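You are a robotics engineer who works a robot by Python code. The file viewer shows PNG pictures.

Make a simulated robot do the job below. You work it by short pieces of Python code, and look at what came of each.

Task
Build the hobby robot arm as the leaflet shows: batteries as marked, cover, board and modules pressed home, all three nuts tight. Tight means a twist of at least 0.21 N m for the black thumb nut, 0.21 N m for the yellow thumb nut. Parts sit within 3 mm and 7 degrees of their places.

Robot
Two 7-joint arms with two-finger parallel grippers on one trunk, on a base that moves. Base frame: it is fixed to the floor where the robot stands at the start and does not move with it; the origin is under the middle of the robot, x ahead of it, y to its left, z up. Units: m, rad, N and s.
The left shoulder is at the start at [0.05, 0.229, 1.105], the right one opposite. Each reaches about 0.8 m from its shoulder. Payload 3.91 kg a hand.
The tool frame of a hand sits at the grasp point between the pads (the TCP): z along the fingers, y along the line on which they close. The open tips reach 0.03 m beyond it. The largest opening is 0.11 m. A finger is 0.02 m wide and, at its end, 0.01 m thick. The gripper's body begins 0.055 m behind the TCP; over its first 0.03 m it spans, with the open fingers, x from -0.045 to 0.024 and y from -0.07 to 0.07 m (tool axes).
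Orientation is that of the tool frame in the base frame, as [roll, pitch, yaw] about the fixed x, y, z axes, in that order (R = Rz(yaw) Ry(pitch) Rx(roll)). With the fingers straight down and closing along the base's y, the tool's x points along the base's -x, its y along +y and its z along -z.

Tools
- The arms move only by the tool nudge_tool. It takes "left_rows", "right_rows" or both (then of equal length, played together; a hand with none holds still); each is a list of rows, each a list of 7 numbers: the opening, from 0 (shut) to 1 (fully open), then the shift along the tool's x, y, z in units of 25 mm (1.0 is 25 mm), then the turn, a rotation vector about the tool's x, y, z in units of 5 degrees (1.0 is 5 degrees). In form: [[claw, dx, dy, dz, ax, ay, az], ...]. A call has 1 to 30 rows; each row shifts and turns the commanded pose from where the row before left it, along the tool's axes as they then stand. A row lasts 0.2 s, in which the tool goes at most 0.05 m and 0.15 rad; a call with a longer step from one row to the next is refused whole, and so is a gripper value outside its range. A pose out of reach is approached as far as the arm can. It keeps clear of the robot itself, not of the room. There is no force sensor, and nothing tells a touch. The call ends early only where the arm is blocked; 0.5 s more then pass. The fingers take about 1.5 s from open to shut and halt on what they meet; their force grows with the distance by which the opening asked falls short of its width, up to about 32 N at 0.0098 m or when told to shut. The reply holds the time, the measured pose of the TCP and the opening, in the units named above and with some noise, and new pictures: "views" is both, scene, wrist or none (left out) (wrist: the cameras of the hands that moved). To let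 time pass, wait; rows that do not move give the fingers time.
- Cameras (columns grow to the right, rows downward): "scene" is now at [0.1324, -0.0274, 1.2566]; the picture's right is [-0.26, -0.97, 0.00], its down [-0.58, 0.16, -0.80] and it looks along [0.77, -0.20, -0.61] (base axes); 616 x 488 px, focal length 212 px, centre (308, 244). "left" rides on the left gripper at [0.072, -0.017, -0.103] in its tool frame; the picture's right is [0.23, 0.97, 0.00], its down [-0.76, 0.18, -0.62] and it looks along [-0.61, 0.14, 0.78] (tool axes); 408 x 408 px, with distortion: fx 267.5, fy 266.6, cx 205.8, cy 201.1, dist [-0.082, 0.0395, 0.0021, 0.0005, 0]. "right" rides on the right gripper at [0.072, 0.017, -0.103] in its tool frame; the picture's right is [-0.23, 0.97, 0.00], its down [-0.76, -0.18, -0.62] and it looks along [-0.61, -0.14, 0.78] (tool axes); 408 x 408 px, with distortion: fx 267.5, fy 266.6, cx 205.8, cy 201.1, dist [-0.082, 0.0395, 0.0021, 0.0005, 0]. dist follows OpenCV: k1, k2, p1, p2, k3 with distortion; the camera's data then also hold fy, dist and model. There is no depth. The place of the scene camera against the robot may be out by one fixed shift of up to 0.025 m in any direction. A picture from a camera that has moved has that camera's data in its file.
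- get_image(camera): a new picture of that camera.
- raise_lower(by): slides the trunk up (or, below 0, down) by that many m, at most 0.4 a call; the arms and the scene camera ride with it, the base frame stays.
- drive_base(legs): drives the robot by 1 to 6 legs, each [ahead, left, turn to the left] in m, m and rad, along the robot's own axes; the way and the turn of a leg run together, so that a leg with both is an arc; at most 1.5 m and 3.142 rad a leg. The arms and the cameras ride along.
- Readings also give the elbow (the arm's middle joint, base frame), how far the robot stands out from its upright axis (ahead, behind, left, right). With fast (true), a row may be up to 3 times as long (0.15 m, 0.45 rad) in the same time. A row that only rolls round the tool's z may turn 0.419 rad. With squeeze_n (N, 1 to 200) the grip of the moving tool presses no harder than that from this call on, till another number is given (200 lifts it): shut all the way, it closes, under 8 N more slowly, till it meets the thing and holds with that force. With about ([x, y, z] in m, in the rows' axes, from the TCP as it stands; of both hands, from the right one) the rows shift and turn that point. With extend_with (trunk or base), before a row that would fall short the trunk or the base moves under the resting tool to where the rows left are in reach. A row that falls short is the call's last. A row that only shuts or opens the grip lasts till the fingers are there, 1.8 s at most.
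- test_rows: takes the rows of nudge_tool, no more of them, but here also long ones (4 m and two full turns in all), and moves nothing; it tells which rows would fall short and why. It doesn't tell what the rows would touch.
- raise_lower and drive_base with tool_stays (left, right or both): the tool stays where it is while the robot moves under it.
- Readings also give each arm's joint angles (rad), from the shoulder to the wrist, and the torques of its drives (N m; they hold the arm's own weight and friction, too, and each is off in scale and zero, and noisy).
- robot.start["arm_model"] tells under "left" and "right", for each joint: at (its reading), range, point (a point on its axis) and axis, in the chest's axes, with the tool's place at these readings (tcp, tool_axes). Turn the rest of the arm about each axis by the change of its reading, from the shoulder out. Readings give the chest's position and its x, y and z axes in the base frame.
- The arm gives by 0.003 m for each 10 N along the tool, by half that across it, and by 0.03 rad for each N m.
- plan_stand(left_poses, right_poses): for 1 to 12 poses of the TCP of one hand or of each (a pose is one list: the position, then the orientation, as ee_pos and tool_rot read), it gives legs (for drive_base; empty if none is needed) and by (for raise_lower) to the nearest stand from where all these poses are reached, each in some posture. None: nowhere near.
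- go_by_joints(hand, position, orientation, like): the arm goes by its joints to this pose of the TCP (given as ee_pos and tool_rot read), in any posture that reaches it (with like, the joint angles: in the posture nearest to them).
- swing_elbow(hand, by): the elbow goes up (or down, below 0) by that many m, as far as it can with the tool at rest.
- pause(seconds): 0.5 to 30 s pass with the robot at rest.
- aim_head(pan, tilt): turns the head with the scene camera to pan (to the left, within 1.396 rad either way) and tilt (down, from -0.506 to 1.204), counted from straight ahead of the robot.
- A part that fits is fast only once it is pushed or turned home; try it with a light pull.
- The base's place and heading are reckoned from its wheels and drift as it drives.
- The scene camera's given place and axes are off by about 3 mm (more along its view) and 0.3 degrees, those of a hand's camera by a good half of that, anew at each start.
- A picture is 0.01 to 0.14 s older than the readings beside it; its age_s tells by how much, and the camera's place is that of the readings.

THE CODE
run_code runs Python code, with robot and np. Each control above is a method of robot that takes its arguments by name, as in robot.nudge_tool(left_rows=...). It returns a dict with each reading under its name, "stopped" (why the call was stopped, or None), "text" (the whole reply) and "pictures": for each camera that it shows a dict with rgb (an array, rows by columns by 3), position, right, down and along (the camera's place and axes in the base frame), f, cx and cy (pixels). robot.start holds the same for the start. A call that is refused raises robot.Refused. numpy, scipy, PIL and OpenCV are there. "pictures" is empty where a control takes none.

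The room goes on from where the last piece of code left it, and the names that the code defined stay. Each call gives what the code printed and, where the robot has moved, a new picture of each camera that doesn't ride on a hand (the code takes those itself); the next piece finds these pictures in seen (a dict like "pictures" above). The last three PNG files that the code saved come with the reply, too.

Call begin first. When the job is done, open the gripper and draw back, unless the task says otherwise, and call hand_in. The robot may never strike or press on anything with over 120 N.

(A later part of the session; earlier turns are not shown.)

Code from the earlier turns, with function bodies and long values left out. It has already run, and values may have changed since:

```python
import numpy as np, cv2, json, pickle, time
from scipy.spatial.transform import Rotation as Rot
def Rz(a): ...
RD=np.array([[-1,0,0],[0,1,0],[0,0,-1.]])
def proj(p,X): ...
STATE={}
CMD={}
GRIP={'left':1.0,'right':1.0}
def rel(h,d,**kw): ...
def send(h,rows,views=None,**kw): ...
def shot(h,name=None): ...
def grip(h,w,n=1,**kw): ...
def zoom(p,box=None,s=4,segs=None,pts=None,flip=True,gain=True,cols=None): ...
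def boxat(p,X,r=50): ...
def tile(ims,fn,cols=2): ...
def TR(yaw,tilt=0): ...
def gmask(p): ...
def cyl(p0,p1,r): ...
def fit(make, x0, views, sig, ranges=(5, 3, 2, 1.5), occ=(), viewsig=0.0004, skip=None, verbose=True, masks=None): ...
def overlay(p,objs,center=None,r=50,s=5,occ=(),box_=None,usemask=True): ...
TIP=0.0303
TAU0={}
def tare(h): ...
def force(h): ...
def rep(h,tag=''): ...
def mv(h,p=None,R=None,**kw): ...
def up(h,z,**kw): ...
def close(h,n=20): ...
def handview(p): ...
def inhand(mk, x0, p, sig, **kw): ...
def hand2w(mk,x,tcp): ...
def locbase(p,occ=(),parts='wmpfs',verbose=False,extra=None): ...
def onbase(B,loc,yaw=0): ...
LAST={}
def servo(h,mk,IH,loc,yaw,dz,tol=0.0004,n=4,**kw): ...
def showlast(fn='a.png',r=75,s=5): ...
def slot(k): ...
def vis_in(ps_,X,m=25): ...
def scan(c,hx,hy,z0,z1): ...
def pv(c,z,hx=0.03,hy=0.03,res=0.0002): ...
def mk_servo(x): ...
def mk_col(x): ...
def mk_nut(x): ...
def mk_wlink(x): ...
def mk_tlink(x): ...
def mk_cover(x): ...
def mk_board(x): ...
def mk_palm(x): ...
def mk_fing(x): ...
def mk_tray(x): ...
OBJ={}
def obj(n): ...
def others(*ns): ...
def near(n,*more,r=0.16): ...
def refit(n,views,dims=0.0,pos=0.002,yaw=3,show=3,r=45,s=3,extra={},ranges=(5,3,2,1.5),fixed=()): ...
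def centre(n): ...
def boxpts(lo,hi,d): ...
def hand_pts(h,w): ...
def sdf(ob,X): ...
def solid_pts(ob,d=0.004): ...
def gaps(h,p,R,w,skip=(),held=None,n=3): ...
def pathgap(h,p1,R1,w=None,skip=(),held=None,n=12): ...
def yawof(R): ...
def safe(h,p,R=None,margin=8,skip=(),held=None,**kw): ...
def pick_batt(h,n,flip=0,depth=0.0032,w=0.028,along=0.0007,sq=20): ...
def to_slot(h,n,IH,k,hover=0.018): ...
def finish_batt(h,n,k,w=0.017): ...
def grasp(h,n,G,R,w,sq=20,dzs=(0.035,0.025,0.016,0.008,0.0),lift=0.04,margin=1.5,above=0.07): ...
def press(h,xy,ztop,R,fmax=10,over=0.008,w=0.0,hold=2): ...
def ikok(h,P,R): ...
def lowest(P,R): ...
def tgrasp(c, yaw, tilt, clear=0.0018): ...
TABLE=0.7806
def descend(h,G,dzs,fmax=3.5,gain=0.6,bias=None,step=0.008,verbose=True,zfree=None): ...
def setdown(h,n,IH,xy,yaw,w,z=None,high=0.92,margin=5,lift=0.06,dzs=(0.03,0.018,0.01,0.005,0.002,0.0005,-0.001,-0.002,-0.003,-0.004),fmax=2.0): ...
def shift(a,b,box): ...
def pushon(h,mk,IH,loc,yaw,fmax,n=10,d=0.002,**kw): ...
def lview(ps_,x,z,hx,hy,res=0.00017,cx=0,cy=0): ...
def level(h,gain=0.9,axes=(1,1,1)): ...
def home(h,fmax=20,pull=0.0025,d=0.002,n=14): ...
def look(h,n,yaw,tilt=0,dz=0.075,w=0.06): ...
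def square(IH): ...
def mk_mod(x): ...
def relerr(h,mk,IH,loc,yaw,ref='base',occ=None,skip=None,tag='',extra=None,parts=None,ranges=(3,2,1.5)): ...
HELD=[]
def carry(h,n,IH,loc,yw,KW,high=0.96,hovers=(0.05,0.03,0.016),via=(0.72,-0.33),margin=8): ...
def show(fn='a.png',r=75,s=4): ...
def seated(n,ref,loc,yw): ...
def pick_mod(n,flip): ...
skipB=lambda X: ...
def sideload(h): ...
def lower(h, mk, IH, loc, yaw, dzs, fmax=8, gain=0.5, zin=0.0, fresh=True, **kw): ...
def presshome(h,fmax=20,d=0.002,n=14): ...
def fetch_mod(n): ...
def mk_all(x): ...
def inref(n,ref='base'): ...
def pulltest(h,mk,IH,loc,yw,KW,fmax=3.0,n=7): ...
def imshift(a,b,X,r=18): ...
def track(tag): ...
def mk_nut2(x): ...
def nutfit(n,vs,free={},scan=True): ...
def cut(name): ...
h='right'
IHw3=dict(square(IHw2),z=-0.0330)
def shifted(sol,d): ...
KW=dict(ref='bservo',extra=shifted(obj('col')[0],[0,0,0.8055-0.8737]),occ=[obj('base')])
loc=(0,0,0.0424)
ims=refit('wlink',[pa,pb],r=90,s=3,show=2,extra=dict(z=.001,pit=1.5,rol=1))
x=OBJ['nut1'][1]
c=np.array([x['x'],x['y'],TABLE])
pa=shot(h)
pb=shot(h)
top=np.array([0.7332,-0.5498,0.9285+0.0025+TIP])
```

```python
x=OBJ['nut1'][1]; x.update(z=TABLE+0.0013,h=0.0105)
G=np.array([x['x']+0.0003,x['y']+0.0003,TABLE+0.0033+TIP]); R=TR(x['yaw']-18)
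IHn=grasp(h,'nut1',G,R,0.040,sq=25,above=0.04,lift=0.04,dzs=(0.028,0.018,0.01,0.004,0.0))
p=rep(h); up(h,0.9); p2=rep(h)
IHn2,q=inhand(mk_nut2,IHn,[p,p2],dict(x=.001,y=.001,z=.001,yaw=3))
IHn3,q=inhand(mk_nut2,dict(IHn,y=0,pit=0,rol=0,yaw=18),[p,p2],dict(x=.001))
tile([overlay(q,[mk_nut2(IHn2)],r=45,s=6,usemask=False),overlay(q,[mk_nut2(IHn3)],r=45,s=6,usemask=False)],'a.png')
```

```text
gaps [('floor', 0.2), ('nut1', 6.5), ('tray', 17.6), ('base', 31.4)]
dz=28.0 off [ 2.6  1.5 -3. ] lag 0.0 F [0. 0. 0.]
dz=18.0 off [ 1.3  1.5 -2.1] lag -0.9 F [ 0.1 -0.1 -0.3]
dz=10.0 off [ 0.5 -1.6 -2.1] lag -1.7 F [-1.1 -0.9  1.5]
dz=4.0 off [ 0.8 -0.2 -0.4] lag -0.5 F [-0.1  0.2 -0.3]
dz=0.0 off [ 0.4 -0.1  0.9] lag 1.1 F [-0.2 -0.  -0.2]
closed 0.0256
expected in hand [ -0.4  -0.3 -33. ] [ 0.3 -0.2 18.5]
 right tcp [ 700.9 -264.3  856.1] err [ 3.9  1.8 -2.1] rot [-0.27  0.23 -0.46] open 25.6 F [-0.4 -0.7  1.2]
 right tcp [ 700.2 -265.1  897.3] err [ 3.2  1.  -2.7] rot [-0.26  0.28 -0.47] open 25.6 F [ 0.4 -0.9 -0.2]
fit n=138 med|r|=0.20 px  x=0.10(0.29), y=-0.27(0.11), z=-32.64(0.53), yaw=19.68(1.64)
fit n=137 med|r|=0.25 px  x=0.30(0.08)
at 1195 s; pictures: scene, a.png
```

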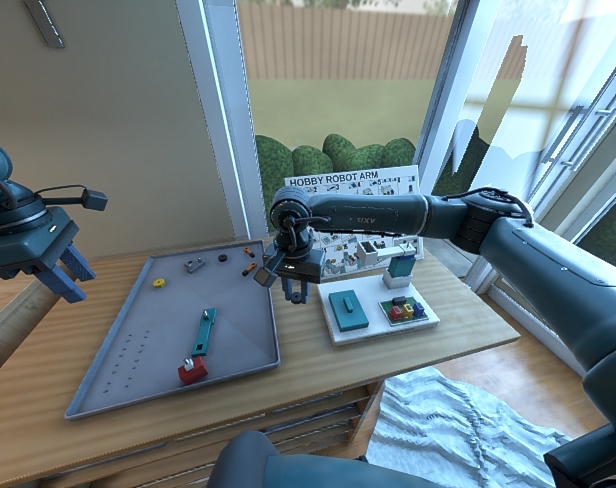

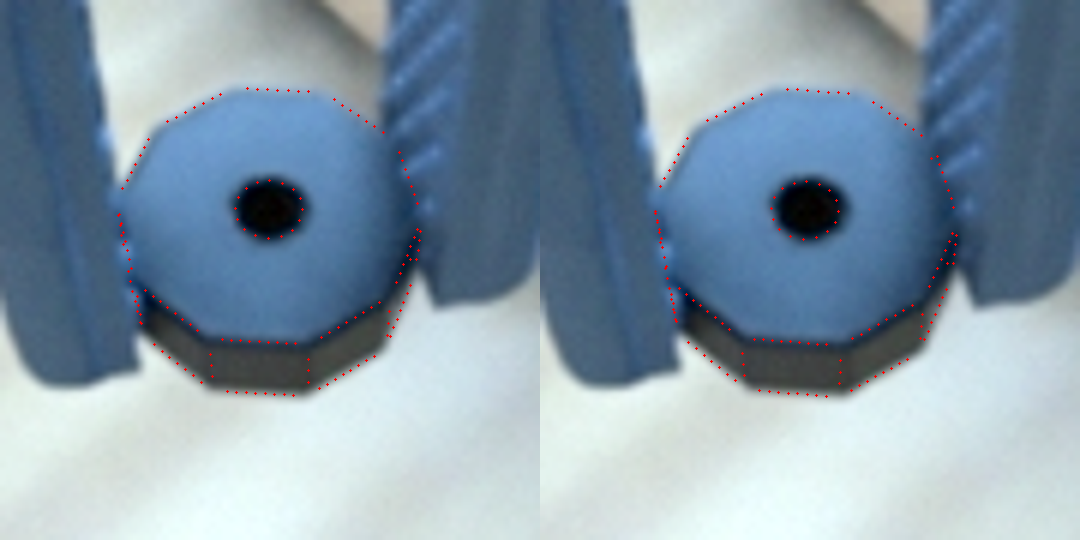

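```python
IHn=dict(IHn2,x=0.0002,y=-0.0002,z=-0.0329,pit=0,rol=0,yaw=18)
HELD[:]=['nut1']; held=(mk_nut2,IHn)
up(h,1.03); safe(h,[0.7332,-0.5498,1.03],TR(10),skip=('nut1',),held=held,margin=8)
def twlog(tag=''):
    p=shot(h); q=np.array(STATE[h+'_joint angles']); t=np.array(STATE[h+'_joint torques']); pf,Rf=p['tcp']; pc,Rc=CMD[h]
    a=np.degrees(Rot.from_matrix(Rf@Rc.T).as_rotvec())
    print(f"{tag} yaw {yawof(Rc):.1f} q7 {q[6]:.3f} t7 {t[6]:.3f} t5,6 {t[4]:.2f} {t[5]:.2f} rot {a.round(2)} err {((pf-pc)*1000).round(1)}"); return p
twlog()
for d in [-10,-10,-3,-3,-1,-1,-1,0,0,3,3,10,10,3]:
    mv(h,None,Rz(d)@CMD[h][1],hold=1); twlog(str(d))
```

```text
yaw 10.0 q7 -2.733 t7 -0.010 t5,6 0.00 0.09 rot [-0.09  0.43 -0.43] err [2.7 3.1 0.4]
-10 yaw 0.0 q7 -2.559 t7 0.060 t5,6 0.13 0.09 rot [-0.07  0.51 -0.48] err [ 2.1  2.1 -0.9]
-10 yaw -10.0 q7 -2.384 t7 0.070 t5,6 0.03 -0.01 rot [ 0.02  0.46 -0.51] err [ 2.1  2.8 -1.1]
-3 yaw -13.0 q7 -2.335 t7 0.040 t5,6 0.13 -0.05 rot [-0.35  0.61 -0.14] err [ 2.   2.3 -1.3]
-3 yaw -16.0 q7 -2.283 t7 -0.010 t5,6 0.04 0.00 rot [-0.24  0.64 -0.39] err [ 1.9  2.1 -0.7]
-1 yaw -17.0 q7 -2.262 t7 0.030 t5,6 -0.02 -0.06 rot [-0.26  0.1  -0.26] err [ 2.8  2.1 -1.1]
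-1 yaw -18.0 q7 -2.246 t7 -0.040 t5,6 0.03 -0.01 rot [-0.17  0.6  -0.28] err [ 1.6  1.5 -1.5]
-1 yaw -19.0 q7 -2.225 t7 0.030 t5,6 0.03 -0.01 rot [-0.25  0.13 -0.37] err [ 1.8  2.4 -1.2]
0 yaw -19.0 q7 -2.227 t7 -0.030 t5,6 0.01 0.04 rot [-0.26  0.14 -0.3 ] err [ 1.8  2.3 -1.2]
0 yaw -19.0 q7 -2.227 t7 -0.030 t5,6 0.02 -0.02 rot [-0.26  0.14 -0.3 ] err [ 1.8  2.3 -1.2]
3 yaw -16.0 q7 -2.283 t7 -0.060 t5,6 0.01 0.06 rot [-0.22  0.6  -0.28] err [ 2.6  2.2 -1. ]
3 yaw -13.0 q7 -2.334 t7 0.000 t5,6 -0.01 -0.07 rot [-0.21  0.34 -0.27] err [ 1.8  2.5 -1.2]
10 yaw -3.0 q7 -2.508 t7 -0.010 t5,6 -0.02 0.06 rot [-0.26  0.25 -0.18] err [ 2.3  2.2 -0.8]
10 yaw 7.0 q7 -2.676 t7 0.080 t5,6 0.06 -0.03 rot [-0.28  0.17 -0.46] err [ 2.3  2.4 -1. ]
3 yaw 10.0 q7 -2.728 t7 -0.080 t5,6 -0.03 0.13 rot [-0.31  0.15 -0.49] err [ 2.9  2.7 -1. ]
at 1207 s; pictures: scene
```

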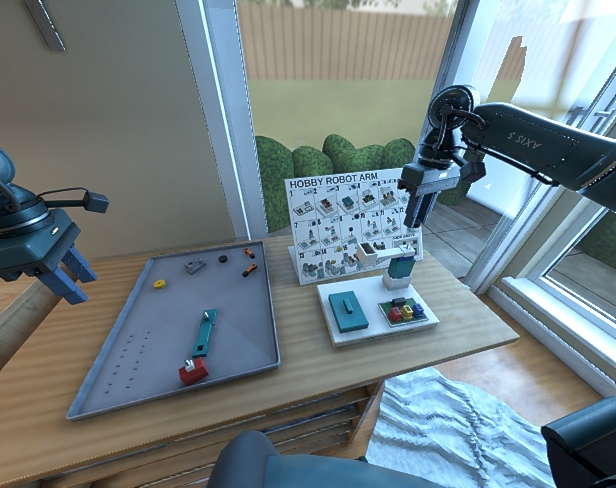

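```python
S0=np.array([0.7332,-0.5498])
vs=[]
for yw,dz,back in [(10,0.045,0.012),(-70,0.045,0.012),(-150,0.045,0.012),(10,0.03,0.015)]:
    R=TR(yw); mv(h,np.r_[S0,0.9425+0.0343+dz]+Rz(yw)@[back,0,0],R); vs.append(shot(h))
def mk_linkstud(x):
    sol,R,t=mk_wlink(x); top=np.array([x['sx'],x['sy'],x['sz']]); a=R.T@[0,0,1.]
    return sol+[cyl(top-a*0.0145,top,x['rs'])],R,t
x0=dict(OBJ['wlink'][1],sx=-0.001,sy=0,sz=0.027,rs=0.0025)
oc=[obj('col'),obj('base')]
mks=[]
for v in vs:
    m=gmask(v).copy(); c=proj(v,hand2w(mk_nut2,IHn,v['tcp'])[2]+[0,0,0.005]); cv2.circle(m,tuple(np.round(np.ravel(c)).astype(int)),30,0,-1); mks.append(m)
X1,vv=fit(mk_linkstud,x0,vs,dict(x=.001,y=.001,z=.001,yaw=1,pit=1,rol=1,sx=.001,sy=.001,sz=.001,rs=.0005),occ=oc,masks=mks,ranges=(4,3,2,1.5))
sol,R_,t_=mk_linkstud(X1); print('stud top',t_+R_@[X1['sx'],X1['sy'],X1['sz']])
tile([overlay(v,[mk_linkstud(X1)],center=t_+[0,0,0.015],r=60,s=5) for v in vv],'a.png',2)
```

```text
fit n=1974 med|r|=0.32 px  x=733.88(0.20), y=-550.45(0.20), z=916.40(0.29), yaw=86.38(0.05), pit=2.09(0.13), rol=0.13(0.15), sx=-0.25(0.12), sy=0.16(0.14), sz=26.28(0.35), rs=1.96(0.07)
stud top [ 0.7338 -0.5497  0.9427]
at 1220 s; pictures: scene, a.png
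```

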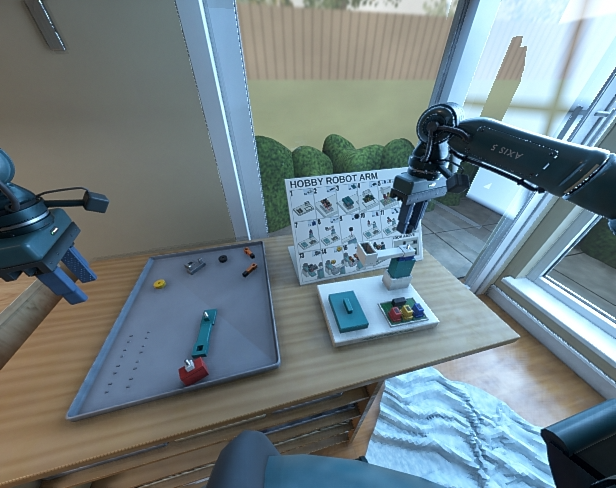

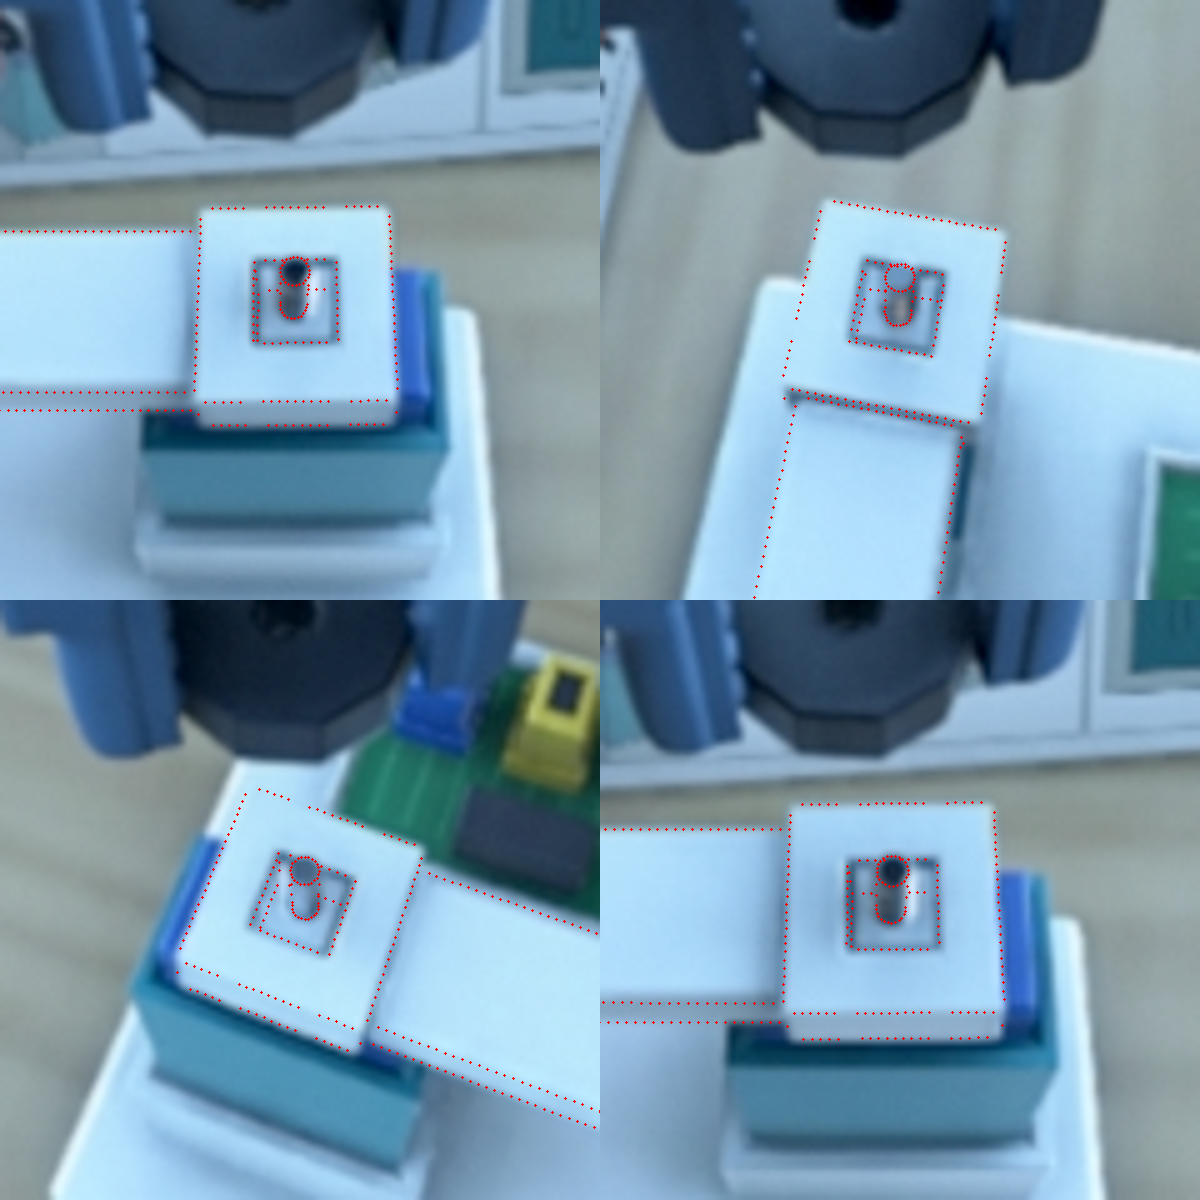

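```python
open('lib21.py','w').write('''
NUT={}
def nuterr(h,tag='',quiet=False):
    # NUT: mk,x (reference with stud top sx,sy,sz), IH, occ
    p=shot(h); IH=NUT['IH']; held=hand2w(mk_nut2,IH,p['tcp']); x0=NUT['x']
    B,_=fit(NUT['mk'],x0,[p],dict(x=.0015,y=.0015,z=.0004,yaw=NUT.get('sy',0.4)),viewsig=0,occ=[held]+NUT['occ'],ranges=(3,2,1.5),verbose=False)
    sol,R_,t_=NUT['mk'](B); top=t_+R_@[B['sx'],B['sy'],B['sz']]; e=held[2]+held[1]@[0,0,-0.0013]-top
    pf,Rf=p['tcp']; pc,Rc=CMD[h]; a=np.degrees(Rot.from_matrix(Rf@Rc.T).as_rotvec()); t7=STATE[h+'_joint torques'][6]
    F=force(h) if h in TAU0 else np.zeros(3)
    if not quiet: print(f"{tag} yaw {yawof(Rc):.0f} nut-top {(e*1000).round(1)} z {pf[2]*1000:.1f} ref {(B['x']-x0['x'])*1000:.1f} {(B['y']-x0['y'])*1000:.1f} {B['yaw']-x0['yaw']:.2f} lag {(pf[2]-pc[2])*1000:.1f} rot {a.round(1)} F {F.round(1)} t7 {t7:.2f} o {STATE[h+'_opening']*1000:.1f}")
    LAST.update(p=p,held=held,B=B,base=(sol,R_,t_),e=e,t7=t7,F=F); return e
def nutdown(h,dzs,fmax=3,zin=0.0,fresh=True,gain=0.5):
    e=nuterr(h)
    if fresh: tare(h); LAST['z0']=CMD[h][0][2]-e[2]
    for dz in dzs:
        p=CMD[h][0].copy()
        if e[2]>zin: p[:2]-=gain*e[:2]*(np.abs(e[:2])>0.0003)
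        p[2]=LAST['z0']+dz; mv(h,p,step=0.005,hold=1); e=nuterr(h,f'dz={dz*1000:.1f}'); F=force(h)
        if -F[2]>fmax and e[2]-dz>0.001 or -F[2]>fmax+4: break
    return e
'''); exec(open('lib21.py').read())
OBJ['wlink']=(mk_wlink,{k:X1[k] for k in OBJ['wlink'][1]})
NUT.update(mk=mk_linkstud,x=X1,IH=IHn,occ=[obj('col'),obj('base')])
mv(h,np.array([0.7338-0.0025,-0.5497-0.0022,0.9427+0.0343+0.022]),TR(12))
e=nutdown(h,[0.014,0.008,0.005,0.003],fmax=2.5)
show(r=60,s=5)
```

```text
yaw 12 nut-top [ 0.3 -0.9 19.4] z 995.9 ref -1.0 0.2 -0.03 lag -3.1 rot [-0.2  0.3 -0.3] F [ 1.  -0.9 -2.6] t7 -0.03 o 25.5
dz=14.0 yaw 12 nut-top [ 0.3 -0.9 13.4] z 990.4 ref 0.9 0.2 0.03 lag -3.3 rot [-0.2  0.4 -0.3] F [-0.  -0.3 -0.7] t7 0.02 o 25.5
dz=8.0 yaw 12 nut-top [-0.2 -0.9  7.8] z 984.7 ref 0.6 0.4 0.22 lag -2.9 rot [-0.2  0.3 -0.3] F [-0.6  0.1 -0.9] t7 -0.02 o 25.5
dz=5.0 yaw 12 nut-top [-1.1 -0.1  5.9] z 982.2 ref 0.9 -0.1 0.08 lag -2.4 rot [-0.2  0.3 -0.3] F [-0.2  0.4 -0.4] t7 -0.05 o 25.5
dz=3.0 yaw 12 nut-top [-0.4 -0.4  3. ] z 979.8 ref -0.0 -0.1 0.11 lag -2.8 rot [-0.3  0.3 -0.3] F [-0.4  0.  -0.4] t7 0.01 o 25.5
at 1223 s; pictures: scene, a.png
```

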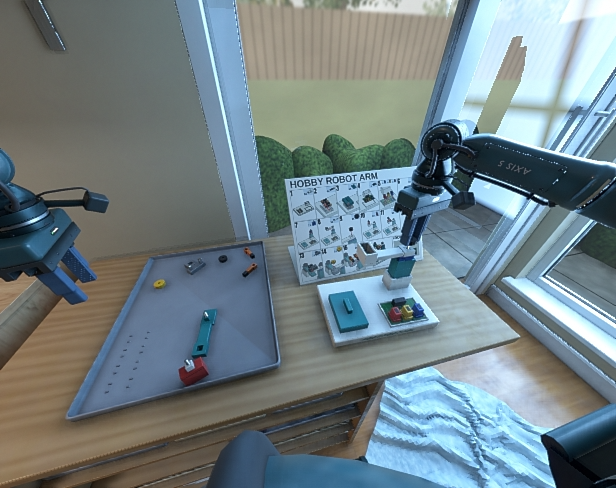

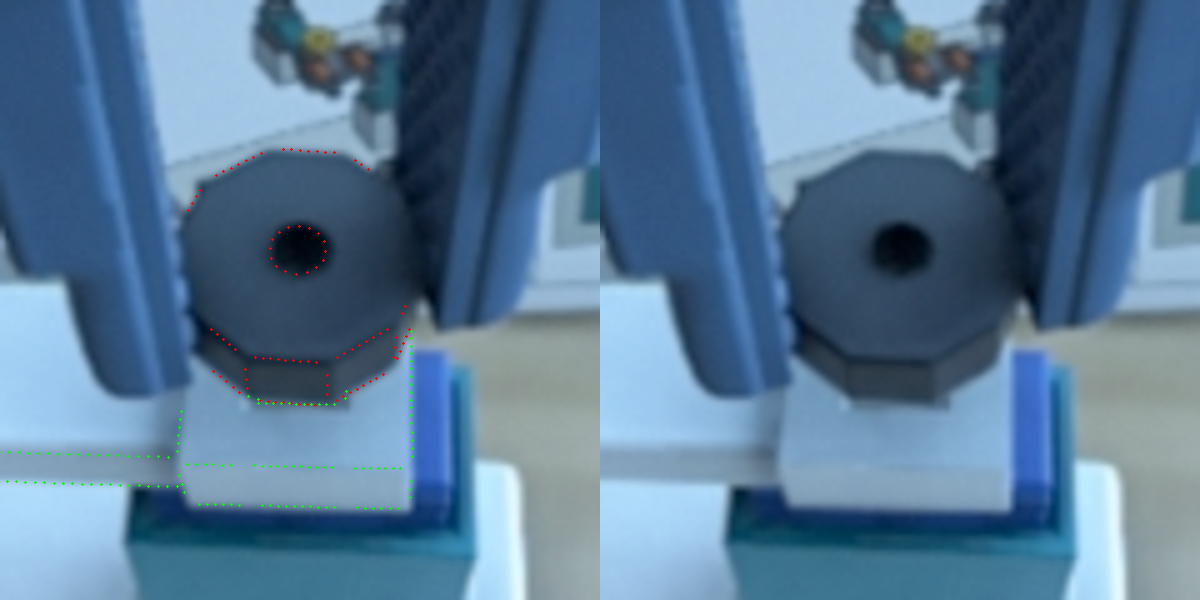

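```python
e=nutdown(h,[0.0015,0.0,-0.0015,-0.003,-0.0045,-0.006,-0.0075,-0.009,-0.0105,-0.012,-0.0135,-0.015],fmax=2.5,fresh=False,zin=0.0005)
show(r=60,s=5)
```

```text
yaw 12 nut-top [-0.4 -0.4  3. ] z 979.8 ref -0.1 -0.1 0.10 lag -2.8 rot [-0.3  0.3 -0.3] F [-0.4  0.  -0.4] t7 0.01 o 25.5
dz=1.5 yaw 12 nut-top [-0.7  0.8  2.4] z 978.5 ref 1.7 -0.1 0.11 lag -2.6 rot [-0.3  0.3 -0.3] F [-0.1  0.1 -0.2] t7 -0.06 o 25.5
dz=0.0 yaw 12 nut-top [ 0.5 -0.7  0.4] z 977.4 ref 0.4 -0.2 0.21 lag -2.2 rot [-0.3  0.4 -0.3] F [-0.   0.5 -0.6] t7 -0.08 o 25.5
dz=-1.5 yaw 12 nut-top [ 0.9 -0.3 -1.2] z 975.5 ref 0.4 0.5 0.12 lag -2.6 rot [-0.3  0.3 -0.3] F [ 0.1 -0.2 -0.4] t7 0.00 o 25.5
dz=-3.0 yaw 12 nut-top [ 0.9 -0.3 -3.3] z 973.4 ref -0.1 -0.1 0.06 lag -3.2 rot [-0.3  0.4 -0.3] F [-0.6  0.   0.2] t7 0.00 o 25.5
dz=-4.5 yaw 12 nut-top [ 0.9 -0.9 -4.4] z 972.4 ref 0.4 -0.1 0.00 lag -2.7 rot [-0.3  0.3 -0.3] F [-0.6 -0.  -0.3] t7 0.10 o 25.5
dz=-6.0 yaw 12 nut-top [ 0.4  0.2 -5.5] z 970.8 ref 1.0 -0.1 -0.06 lag -2.9 rot [-0.2  0.3 -0.3] F [-0.5  0.  -0.7] t7 0.00 o 25.5
dz=-7.5 yaw 12 nut-top [ 0.7 -0.8 -7.8] z 969.3 ref 0.7 -0.0 0.04 lag -2.8 rot [-0.2  0.3 -0.3] F [-0.5 -0.3  0.3] t7 0.02 o 25.5
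dz=-9.0 yaw 12 nut-top [ 0.8 -0.3 -9.2] z 967.6 ref -0.1 0.4 0.26 lag -3.0 rot [-0.2  0.2 -0.3] F [-0.5  0.3 -0.5] t7 0.00 o 25.5
dz=-10.5 yaw 12 nut-top [  1.3  -0.3 -10.1] z 966.6 ref -0.3 0.4 0.21 lag -2.5 rot [-0.4  0.2 -0.3] F [-0.3  1.1 -4.1] t7 -0.05 o 25.5
dz=-12.0 yaw 12 nut-top [ 1.2 -0.4 -9.9] z 966.8 ref -0.3 1.0 0.19 lag -0.8 rot [-0.3  0.  -0.3] F [-0.7  1.3 -4.9] t7 -0.04 o 25.5
at 1229 s; pictures: scene, a.png
```

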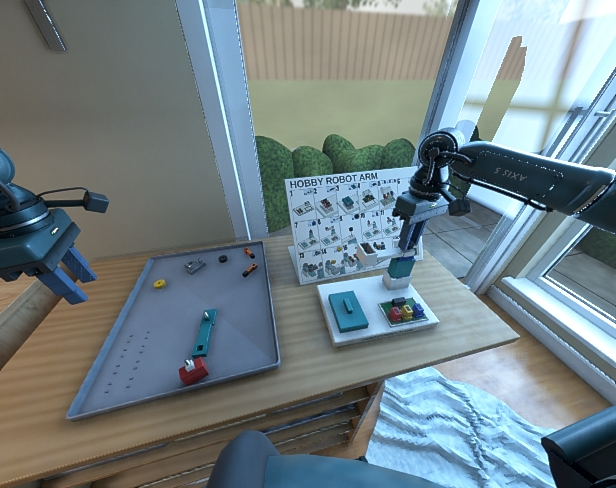

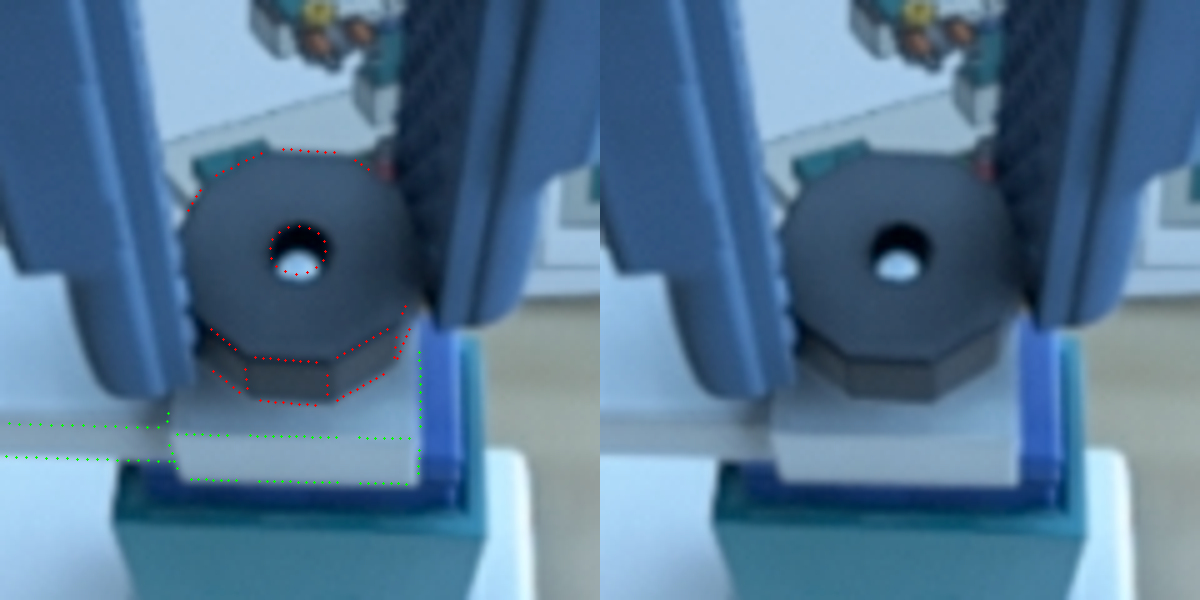

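```python
open('lib22.py','w').write('''
TW=[]
def screw(h,steps,tmax=0.17,fdown=4.0,ymax=2.5):
    for d in steps:
        F=force(h); p=CMD[h][0].copy(); IH=NUT['IH']
        p[2]-=np.clip((fdown+F[2])/2000*0.3,-0.0005,0.0005)
        s=F[:2]+np.array([0.08,0.17])*min(F[2],0)*(h=='right'); p[:2]-=np.clip(s*(np.abs(s)>2.0)/8000,-0.0004,0.0004)
        c=(CMD[h][1]@RD.T)@[IH['x'],IH['y'],0]; dR=Rz(-d)
        mv(h,p+c-dR@c,dR@CMD[h][1],hold=1,astep=5); e=nuterr(h,f'cw {d}')
        TW.append((d,LAST['p']['tcp'][0][2],e[2],LAST['t7'],LAST['B']['yaw']))
        if LAST['t7']>tmax or abs(LAST['B']['yaw']-NUT['x']['yaw'])>ymax: print('stop'); return False
    return True
'''); exec(open('lib22.py').read())
screw(h,[10]*12)
show(r=60,s=5)
```

```text
cw 10 yaw 2 nut-top [ 1.  -0.6 -9.6] z 967.2 ref -0.4 0.8 -0.16 lag -0.5 rot [-0.4  0.2 -0.2] F [-2.1  1.9 -5.7] t7 0.06 o 25.4
cw 10 yaw -8 nut-top [  1.2  -0.9 -10.1] z 966.5 ref -1.2 -0.1 -0.26 lag -1.5 rot [-0.4  0.2  0.1] F [ 0.1  1.  -5.8] t7 0.04 o 25.4
cw 10 yaw -18 nut-top [ 1.  -0.7 -9.6] z 966.7 ref -1.2 0.6 -0.27 lag -1.6 rot [-0.5  0.4 -0.1] F [-1.6  1.7 -3.9] t7 0.03 o 25.4
cw 10 yaw -28 nut-top [ 0.7 -1.7 -9. ] z 967.8 ref -0.3 0.5 -0.44 lag -0.5 rot [-0.3  0.4  0.1] F [-0.6  1.9 -6.1] t7 0.04 o 25.4
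cw 10 yaw -38 nut-top [ 0.7 -1.7 -9.5] z 967.3 ref -0.5 0.5 -0.53 lag -1.3 rot [-0.3  0.3 -0. ] F [-0.2  2.5 -4.2] t7 0.10 o 25.4
cw 10 yaw -48 nut-top [ 0.4 -1.3 -8.9] z 967.9 ref 0.3 0.9 -0.07 lag -0.7 rot [-0.8  0.2 -0.1] F [ 0.2  2.4 -3.4] t7 0.03 o 25.4
cw 10 yaw -58 nut-top [ 0.4 -1.3 -9. ] z 967.7 ref 0.2 0.8 -0.23 lag -0.8 rot [-0.7  0.2  0.1] F [ 0.4  2.7 -4.4] t7 0.07 o 25.4
cw 10 yaw -68 nut-top [-0.7 -1.3 -9. ] z 967.9 ref -0.1 0.3 -0.45 lag -0.7 rot [-0.5  0.1  0. ] F [ 0.4  3.3 -4.2] t7 0.03 o 25.4
cw 10 yaw -78 nut-top [ 0.3 -1.5 -9.3] z 967.6 ref 0.1 0.4 0.00 lag -1.1 rot [-0.5  0.6 -0.2] F [ 2.6  0.3 -3.6] t7 0.07 o 25.4
cw 10 yaw -88 nut-top [-0.2 -1.7 -9.9] z 966.8 ref 0.4 0.6 -0.07 lag -1.7 rot [-0.7  0.4  0. ] F [ 1.7  1.8 -5.4] t7 0.04 o 25.4
cw 10 yaw -98 nut-top [ -0.5  -1.7 -10.1] z 966.7 ref 0.5 -0.2 -0.11 lag -2.0 rot [-0.5  0.4 -0.2] F [ 0.7  2.5 -5.2] t7 0.04 o 25.4
cw 10 yaw -108 nut-top [-0.4 -1.5 -9.9] z 967.0 ref 0.5 0.9 -0.14 lag -1.9 rot [-0.5  0.7  0. ] F [ 2.4  1.6 -5.1] t7 0.06 o 25.4
at 1238 s; pictures: scene, a.png
```

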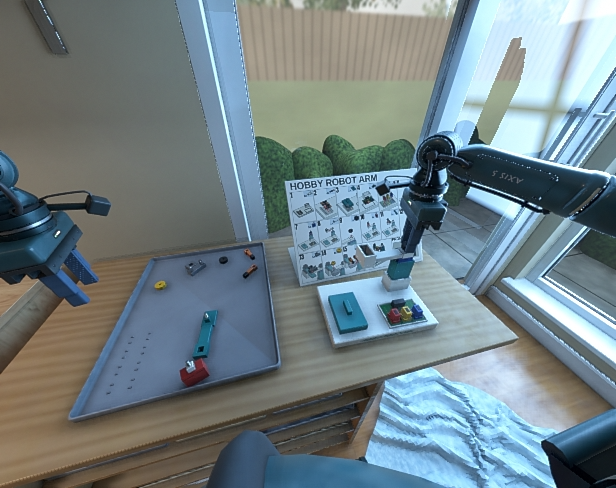

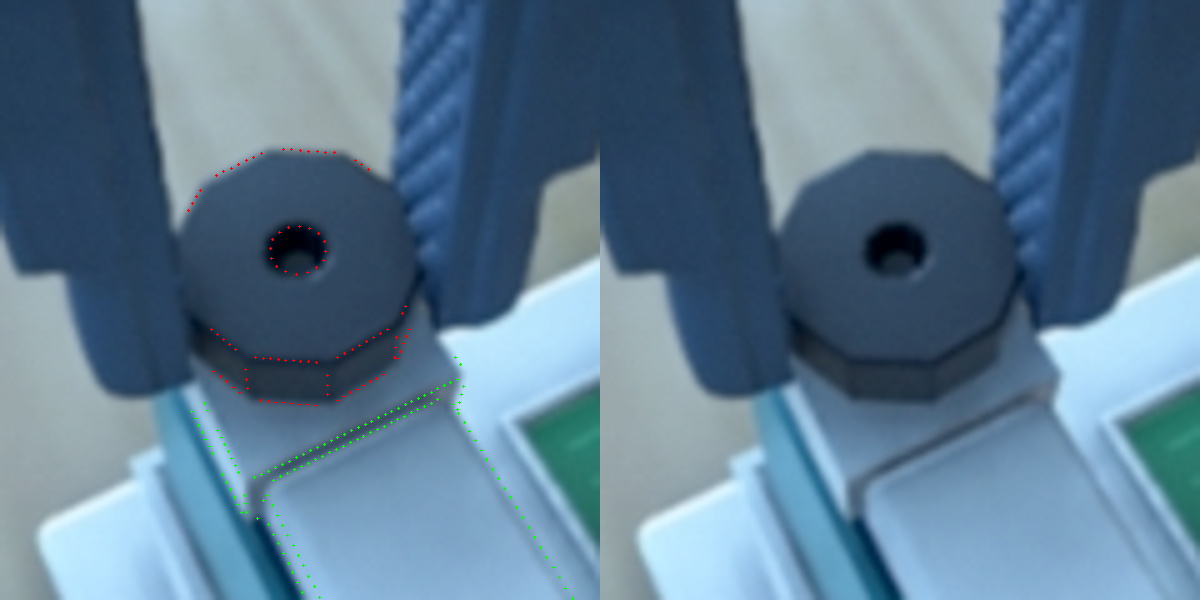

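```python
screw(h,[10]*19)
print(STATE['right_joint angles']); show(r=60,s=5)
```

```text
cw 10 yaw -118 nut-top [ -0.5  -1.4 -10.2] z 966.4 ref 0.2 0.3 -0.12 lag -2.7 rot [-0.3  0.7 -0. ] F [ 2.1  1.5 -3.4] t7 0.08 o 25.4
cw 10 yaw -128 nut-top [-0.6 -0.9 -9.7] z 966.3 ref 0.2 0.1 -0.29 lag -2.7 rot [-0.3  0.7 -0. ] F [ 1.3  0.2 -2.8] t7 -0.01 o 25.4
cw 10 yaw -138 nut-top [-0.9 -1.3 -9.8] z 967.0 ref 0.3 -0.2 -0.01 lag -1.8 rot [-0.3  0.5  0.3] F [ 1.7  0.1 -2.8] t7 0.05 o 25.4
cw 10 yaw -148 nut-top [ -1.   -1.1 -10. ] z 966.6 ref 0.8 0.1 -0.26 lag -2.1 rot [-0.2  0.7 -0.1] F [ 1.8  0.4 -4.5] t7 0.03 o 25.4
cw 10 yaw -158 nut-top [-0.7 -0.4 -9.6] z 966.9 ref 0.3 0.3 -0.42 lag -1.8 rot [-0.2  0.5 -0.2] F [ 3.  -0.5 -2.9] t7 0.08 o 25.4
cw 10 yaw -168 nut-top [ -1.1  -0.6 -10. ] z 966.3 ref 0.7 0.3 -0.12 lag -2.2 rot [-0.1  0.3  0.1] F [ 2.9 -0.3 -4.7] t7 0.07 o 25.4
cw 10 yaw -178 nut-top [-0.8 -0.3 -9.4] z 967.0 ref -0.6 0.2 -0.36 lag -1.7 rot [-0.2  0.4 -0.2] F [ 0.2  0.2 -2.5] t7 0.08 o 25.4
cw 10 yaw 172 nut-top [-0.6 -0.2 -9.5] z 967.3 ref 0.5 0.3 -0.21 lag -1.2 rot [-0.   0.7  0.1] F [ 1.9 -0.2 -5.3] t7 0.04 o 25.4
cw 10 yaw 162 nut-top [-0.7  0.  -9.8] z 967.0 ref -0.5 0.1 -0.16 lag -1.6 rot [ 0.   0.4 -0.1] F [-0.   0.3 -3. ] t7 0.08 o 25.4
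cw 10 yaw 152 nut-top [-0.5  0.2 -9.1] z 967.7 ref -0.5 -0.0 -0.27 lag -0.8 rot [-0.2  0.4 -0. ] F [-0.2  0.3 -2.9] t7 0.04 o 25.4
cw 10 yaw 142 nut-top [-0.5  0.3 -9.3] z 967.5 ref -0.4 -0.0 -0.16 lag -0.8 rot [ 0.   0.2 -0. ] F [-0.1 -1.3 -4.5] t7 0.07 o 25.4
cw 10 yaw 132 nut-top [-0.4  0.4 -9.5] z 967.4 ref -0.7 0.2 -0.35 lag -1.0 rot [-0.1  0.  -0.3] F [-0.  -1.2 -3.1] t7 0.08 o 25.4
cw 10 yaw 122 nut-top [-1.7  0.5 -9.6] z 967.3 ref -0.0 -0.2 0.16 lag -0.9 rot [-0.1  0.3 -0.2] F [-1.5 -1.1 -2.3] t7 0.06 o 25.4
cw 10 yaw 112 nut-top [ -0.4   0.7 -10. ] z 966.8 ref 0.3 0.3 -0.36 lag -1.2 rot [-0.2  0.  -0.2] F [-0.4  0.1 -4.8] t7 0.09 o 25.4
cw 10 yaw 102 nut-top [ -0.2   0.5 -10.2] z 966.6 ref -0.6 0.5 -0.42 lag -1.5 rot [-0.2  0.1 -0.2] F [-0.8  0.2 -4.7] t7 0.02 o 25.4
cw 10 yaw 92 nut-top [ 0.1  0.2 -9.7] z 967.2 ref -0.5 0.4 -0.41 lag -1.0 rot [-0.2  0.  -0.2] F [-0.9 -1.  -5.2] t7 0.08 o 25.4
cw 10 yaw 82 nut-top [  0.3   0.3 -10.2] z 966.7 ref -0.8 0.2 -0.47 lag -1.7 rot [-0.1  0.  -0.1] F [-1.1 -0.9 -3.1] t7 0.06 o 25.4
cw 10 yaw 72 nut-top [ 0.4  0.1 -9.8] z 967.2 ref -0.3 0.0 -0.51 lag -1.1 rot [-0.1  0.  -0.2] F [-1.4 -1.7 -2.2] t7 0.04 o 25.4
cw 10 yaw 62 nut-top [  0.8   0.4 -10.2] z 966.7 ref -0.1 0.8 -0.26 lag -1.2 rot [-0.3  0.1 -0.2] F [-1.  -0.4 -5.1] t7 0.00 o 25.4
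[1.536, 1.114, -1.407, 1.695, -1.573, 1.709, 2.641]
at 1252 s; pictures: scene, a.png
```

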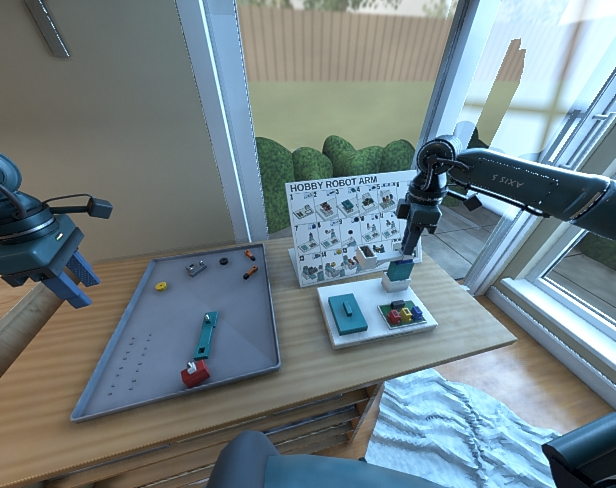

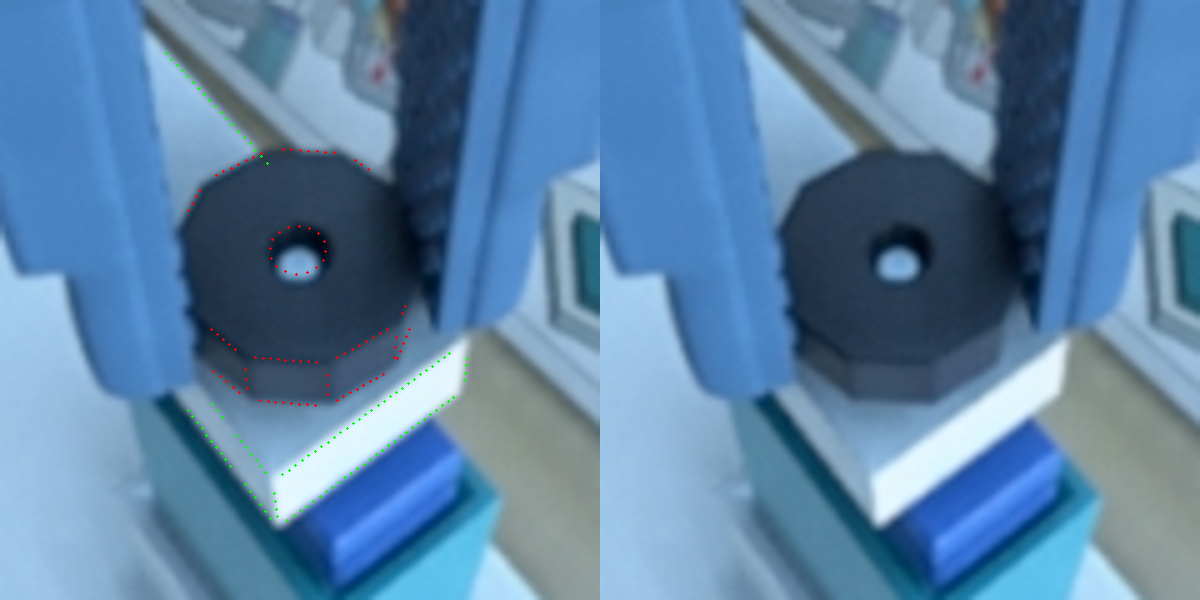

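```python
open('lib23.py','w').write('''
def rollto(h,d,step=18):
    # roll about the tool's z by d degrees (CCW from above positive), in pure roll rows
    n=int(np.ceil(abs(d)/step)); p,R=CMD[h]
    rows=[[GRIP[h],0,0,0,0,0,-d/n/5]]*n+[[GRIP[h],0,0,0,0,0,0]]
    CMD[h]=(p,R@Rz(-d)); send(h,rows)
    if STATE.get('bad'): raise RuntimeError('roll fell short')
def letgo(h,w=0.037):
    F=force(h); rel(h,[0,0,np.clip(-F[2]/2200,0,0.003)],quiet=True,hold=1); nuterr(h,'unloaded'); grip(h,w,2); return nuterr(h,'open')
'''); exec(open('lib23.py').read())
letgo(h); pa=LAST['p']
rollto(h,288); nuterr(h,'back'); pb=LAST['p']; print(STATE['right_joint angles'])
c=LAST['held'][2]
tile([zoom(pa,boxat(pa,c,50),6),zoom(pb,boxat(pb,c,50),6)],'a.png')
```

```text
unloaded yaw 62 nut-top [ 0.5  0.1 -9.2] z 967.8 ref -0.5 0.8 -0.21 lag -2.6 rot [-0.3  0.  -0.1] F [-1.9 -0.4  1.6] t7 0.04 o 25.4
open yaw 62 nut-top [ 0.1  0.2 -8.5] z 968.5 ref -0.1 0.9 -0.17 lag -1.8 rot [-0.2  0.5 -0.1] F [-0.6  0.1 -0.5] t7 0.00 o 37.5
back yaw -10 nut-top [-0.7 -0.2 -9.5] z 967.5 ref -0.4 0.4 -0.03 lag -2.8 rot [-0.3  0.5  0. ] F [-1.9 -0.4  0.7] t7 0.01 o 37.5
[1.494, 1.108, -1.363, 1.695, -1.588, 1.724, -2.388]
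at 1258 s; pictures: scene, a.png
```

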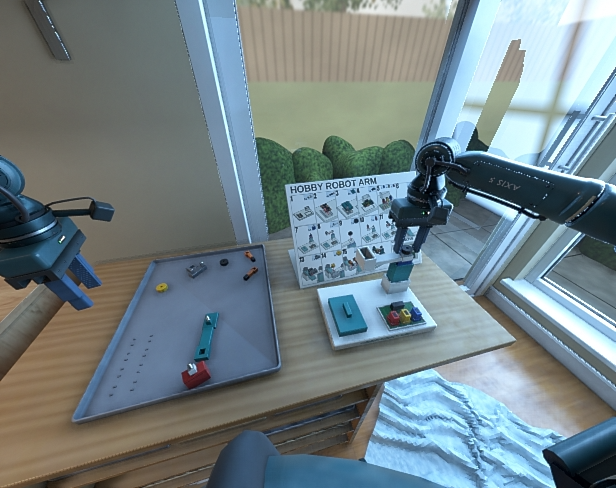

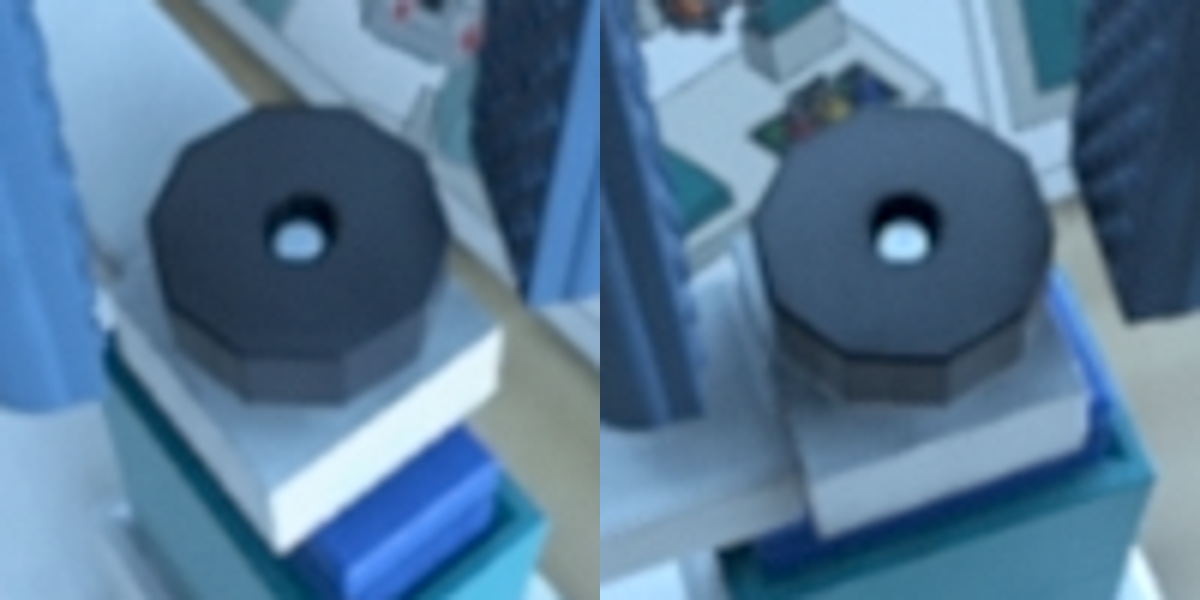

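```python
def regrip(h,sq=25):
    p=LAST['p']; IH=NUT['IH']
    I2,q=inhand(mk_nut2,IH,p,dict(x=.001,y=.001,yaw=4))
    close(h,sq); p=shot(h); I3,q=inhand(mk_nut2,IH,p,dict(x=.001,z=.001)); nuterr(h,'shut'); return I3
I3=regrip(h)
screw(h,[12]*24)
show(r=50,s=6)
```

```text
fit n=106 med|r|=0.22 px  x=1.80(0.11), y=-1.08(0.10), yaw=19.91(1.59)
fit n=72 med|r|=0.28 px  x=1.75(0.35), z=-32.51(0.63)
shut yaw -10 nut-top [-1.  -0.2 -9.3] z 967.5 ref -0.1 0.2 0.22 lag -2.8 rot [-0.4  0.5  0. ] F [-1.1 -0.1  0.7] t7 0.00 o 27.1
cw 12 yaw -22 nut-top [-1.2  0.3 -8.5] z 968.1 ref -0.4 -0.2 -0.14 lag -1.7 rot [-0.3  0.4 -0.1] F [-0.5 -0.5  0.3] t7 0.04 o 27.1
cw 12 yaw -34 nut-top [-0.8  0.2 -9.4] z 967.0 ref 0.1 0.2 -0.35 lag -2.3 rot [-0.1  0.4 -0.1] F [-1.2 -0.6 -0.1] t7 0.04 o 27.1
cw 12 yaw -46 nut-top [-0.7 -0.7 -9.5] z 967.2 ref 0.0 0.4 -0.36 lag -1.6 rot [0.1 0.2 0.2] F [-1.6 -2.2 -2.2] t7 0.04 o 27.1
cw 12 yaw -58 nut-top [-0.3  0.1 -9.6] z 967.3 ref 0.1 0.4 -0.37 lag -1.3 rot [-0.4  0.1 -0.2] F [-2.1 -1.5 -2.1] t7 0.10 o 27.1
cw 12 yaw -70 nut-top [  0.1  -0.2 -10.5] z 966.5 ref -0.2 0.3 -0.32 lag -1.8 rot [-0.3  0.2 -0.4] F [-1.5 -1.4 -2.2] t7 0.05 o 27.1
cw 12 yaw -82 nut-top [ -0.4  -1.3 -10.1] z 966.7 ref 0.7 -0.1 0.02 lag -1.2 rot [-0.1  0.3 -0.1] F [-1.3 -0.7 -4.1] t7 0.06 o 27.1
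cw 12 yaw -94 nut-top [ -0.3  -1.1 -10. ] z 967.2 ref 0.0 0.5 -0.05 lag -0.8 rot [-0.3  0.1  0. ] F [-1.7 -0.6 -3. ] t7 0.07 o 27.1
cw 12 yaw -106 nut-top [  0.   -0.  -10.5] z 966.6 ref -0.6 0.4 -0.47 lag -1.2 rot [-0.4 -0.1 -0.1] F [-1.9  1.  -4. ] t7 0.05 o 27.1
cw 12 yaw -118 nut-top [  0.5   0.  -10.2] z 966.8 ref -0.8 -0.0 -0.67 lag -1.0 rot [-0.4  0.1 -0. ] F [-1.2 -0.5 -3.5] t7 0.10 o 27.1
cw 12 yaw -130 nut-top [  0.5   0.1 -10.1] z 966.5 ref -0.8 -0.1 -0.50 lag -1.2 rot [-0.3  0.1  0. ] F [-1.7 -0.7 -3.9] t7 0.03 o 27.1
cw 12 yaw -142 nut-top [  0.6  -0.  -10.4] z 966.2 ref -1.3 -0.1 -0.67 lag -1.5 rot [-0.3  0.1 -0.2] F [-1.2 -0.9 -3.9] t7 0.04 o 27.1
cw 12 yaw -154 nut-top [  0.6  -0.  -10.4] z 966.5 ref -0.9 0.2 -0.71 lag -1.3 rot [-0.6  0.2 -0. ] F [-1.5 -0.9 -4. ] t7 0.04 o 27.1
cw 12 yaw -166 nut-top [  0.7  -0.4 -10.1] z 966.7 ref -1.4 0.7 -0.55 lag -1.0 rot [-0.5  0.2 -0.1] F [-1.3  0.8 -4.3] t7 0.03 o 27.1
cw 12 yaw -178 nut-top [  0.6  -0.3 -10.2] z 966.2 ref -1.0 0.5 -0.48 lag -1.6 rot [-0.7  0.1 -0. ] F [-0.9  0.8 -4.6] t7 0.09 o 27.1
cw 12 yaw 170 nut-top [  0.5  -0.6 -10.4] z 966.2 ref -1.1 0.4 -0.40 lag -1.7 rot [-0.4  0.4 -0.3] F [-1.3  1.1 -4.6] t7 0.11 o 27.1
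cw 12 yaw 158 nut-top [ 0.7 -0.6 -9.7] z 966.9 ref -1.3 0.6 -0.45 lag -1.1 rot [-0.3  0.2 -0.1] F [-1.2  0.9 -4.2] t7 0.07 o 27.1
cw 12 yaw 146 nut-top [ 0.6 -0.7 -9.5] z 967.2 ref -1.6 1.0 -0.33 lag -0.8 rot [-0.6  0.2 -0.1] F [-0.9  0.6 -4.2] t7 0.06 o 27.1
cw 12 yaw 134 nut-top [  0.4  -0.7 -10.3] z 966.6 ref -1.4 0.0 -0.39 lag -1.4 rot [-0.6  0.2 -0.1] F [-1.5  0.7 -3.9] t7 0.06 o 27.1
cw 12 yaw 122 nut-top [  0.3  -0.8 -10.3] z 966.5 ref -0.7 0.9 -0.30 lag -1.4 rot [-0.6  0.3 -0. ] F [-1.5  0.3 -4. ] t7 0.06 o 27.1
cw 12 yaw 110 nut-top [ 0.1 -1.1 -9.6] z 967.3 ref -0.7 1.1 -0.35 lag -0.7 rot [-0.4  0.2 -0.1] F [-1.4  0.5 -4.1] t7 0.07 o 27.1
cw 12 yaw 98 nut-top [ 0.2 -1.7 -9.9] z 966.9 ref 0.0 1.3 -0.29 lag -1.1 rot [-0.6  0.4 -0. ] F [-0.8  0.5 -4.4] t7 0.06 o 27.1
cw 12 yaw 86 nut-top [ 0.  -1.2 -9.8] z 967.1 ref 0.0 0.6 0.02 lag -0.9 rot [-0.6  0.4  0. ] F [-1.4  0.6 -4.2] t7 0.03 o 27.1
cw 12 yaw 74 nut-top [ -0.2  -1.5 -10.3] z 966.7 ref 0.0 1.2 -0.40 lag -1.4 rot [-0.4  0.3  0. ] F [-1.  -0.3 -4.1] t7 0.10 o 27.1
cw 12 yaw 62 nut-top [ -0.2  -0.8 -10.7] z 966.2 ref -0.9 0.3 -0.45 lag -1.9 rot [-0.5  0.3  0.1] F [-1.1  0.4 -3.6] t7 0.06 o 27.1
at 1282 s; pictures: scene, a.png
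```

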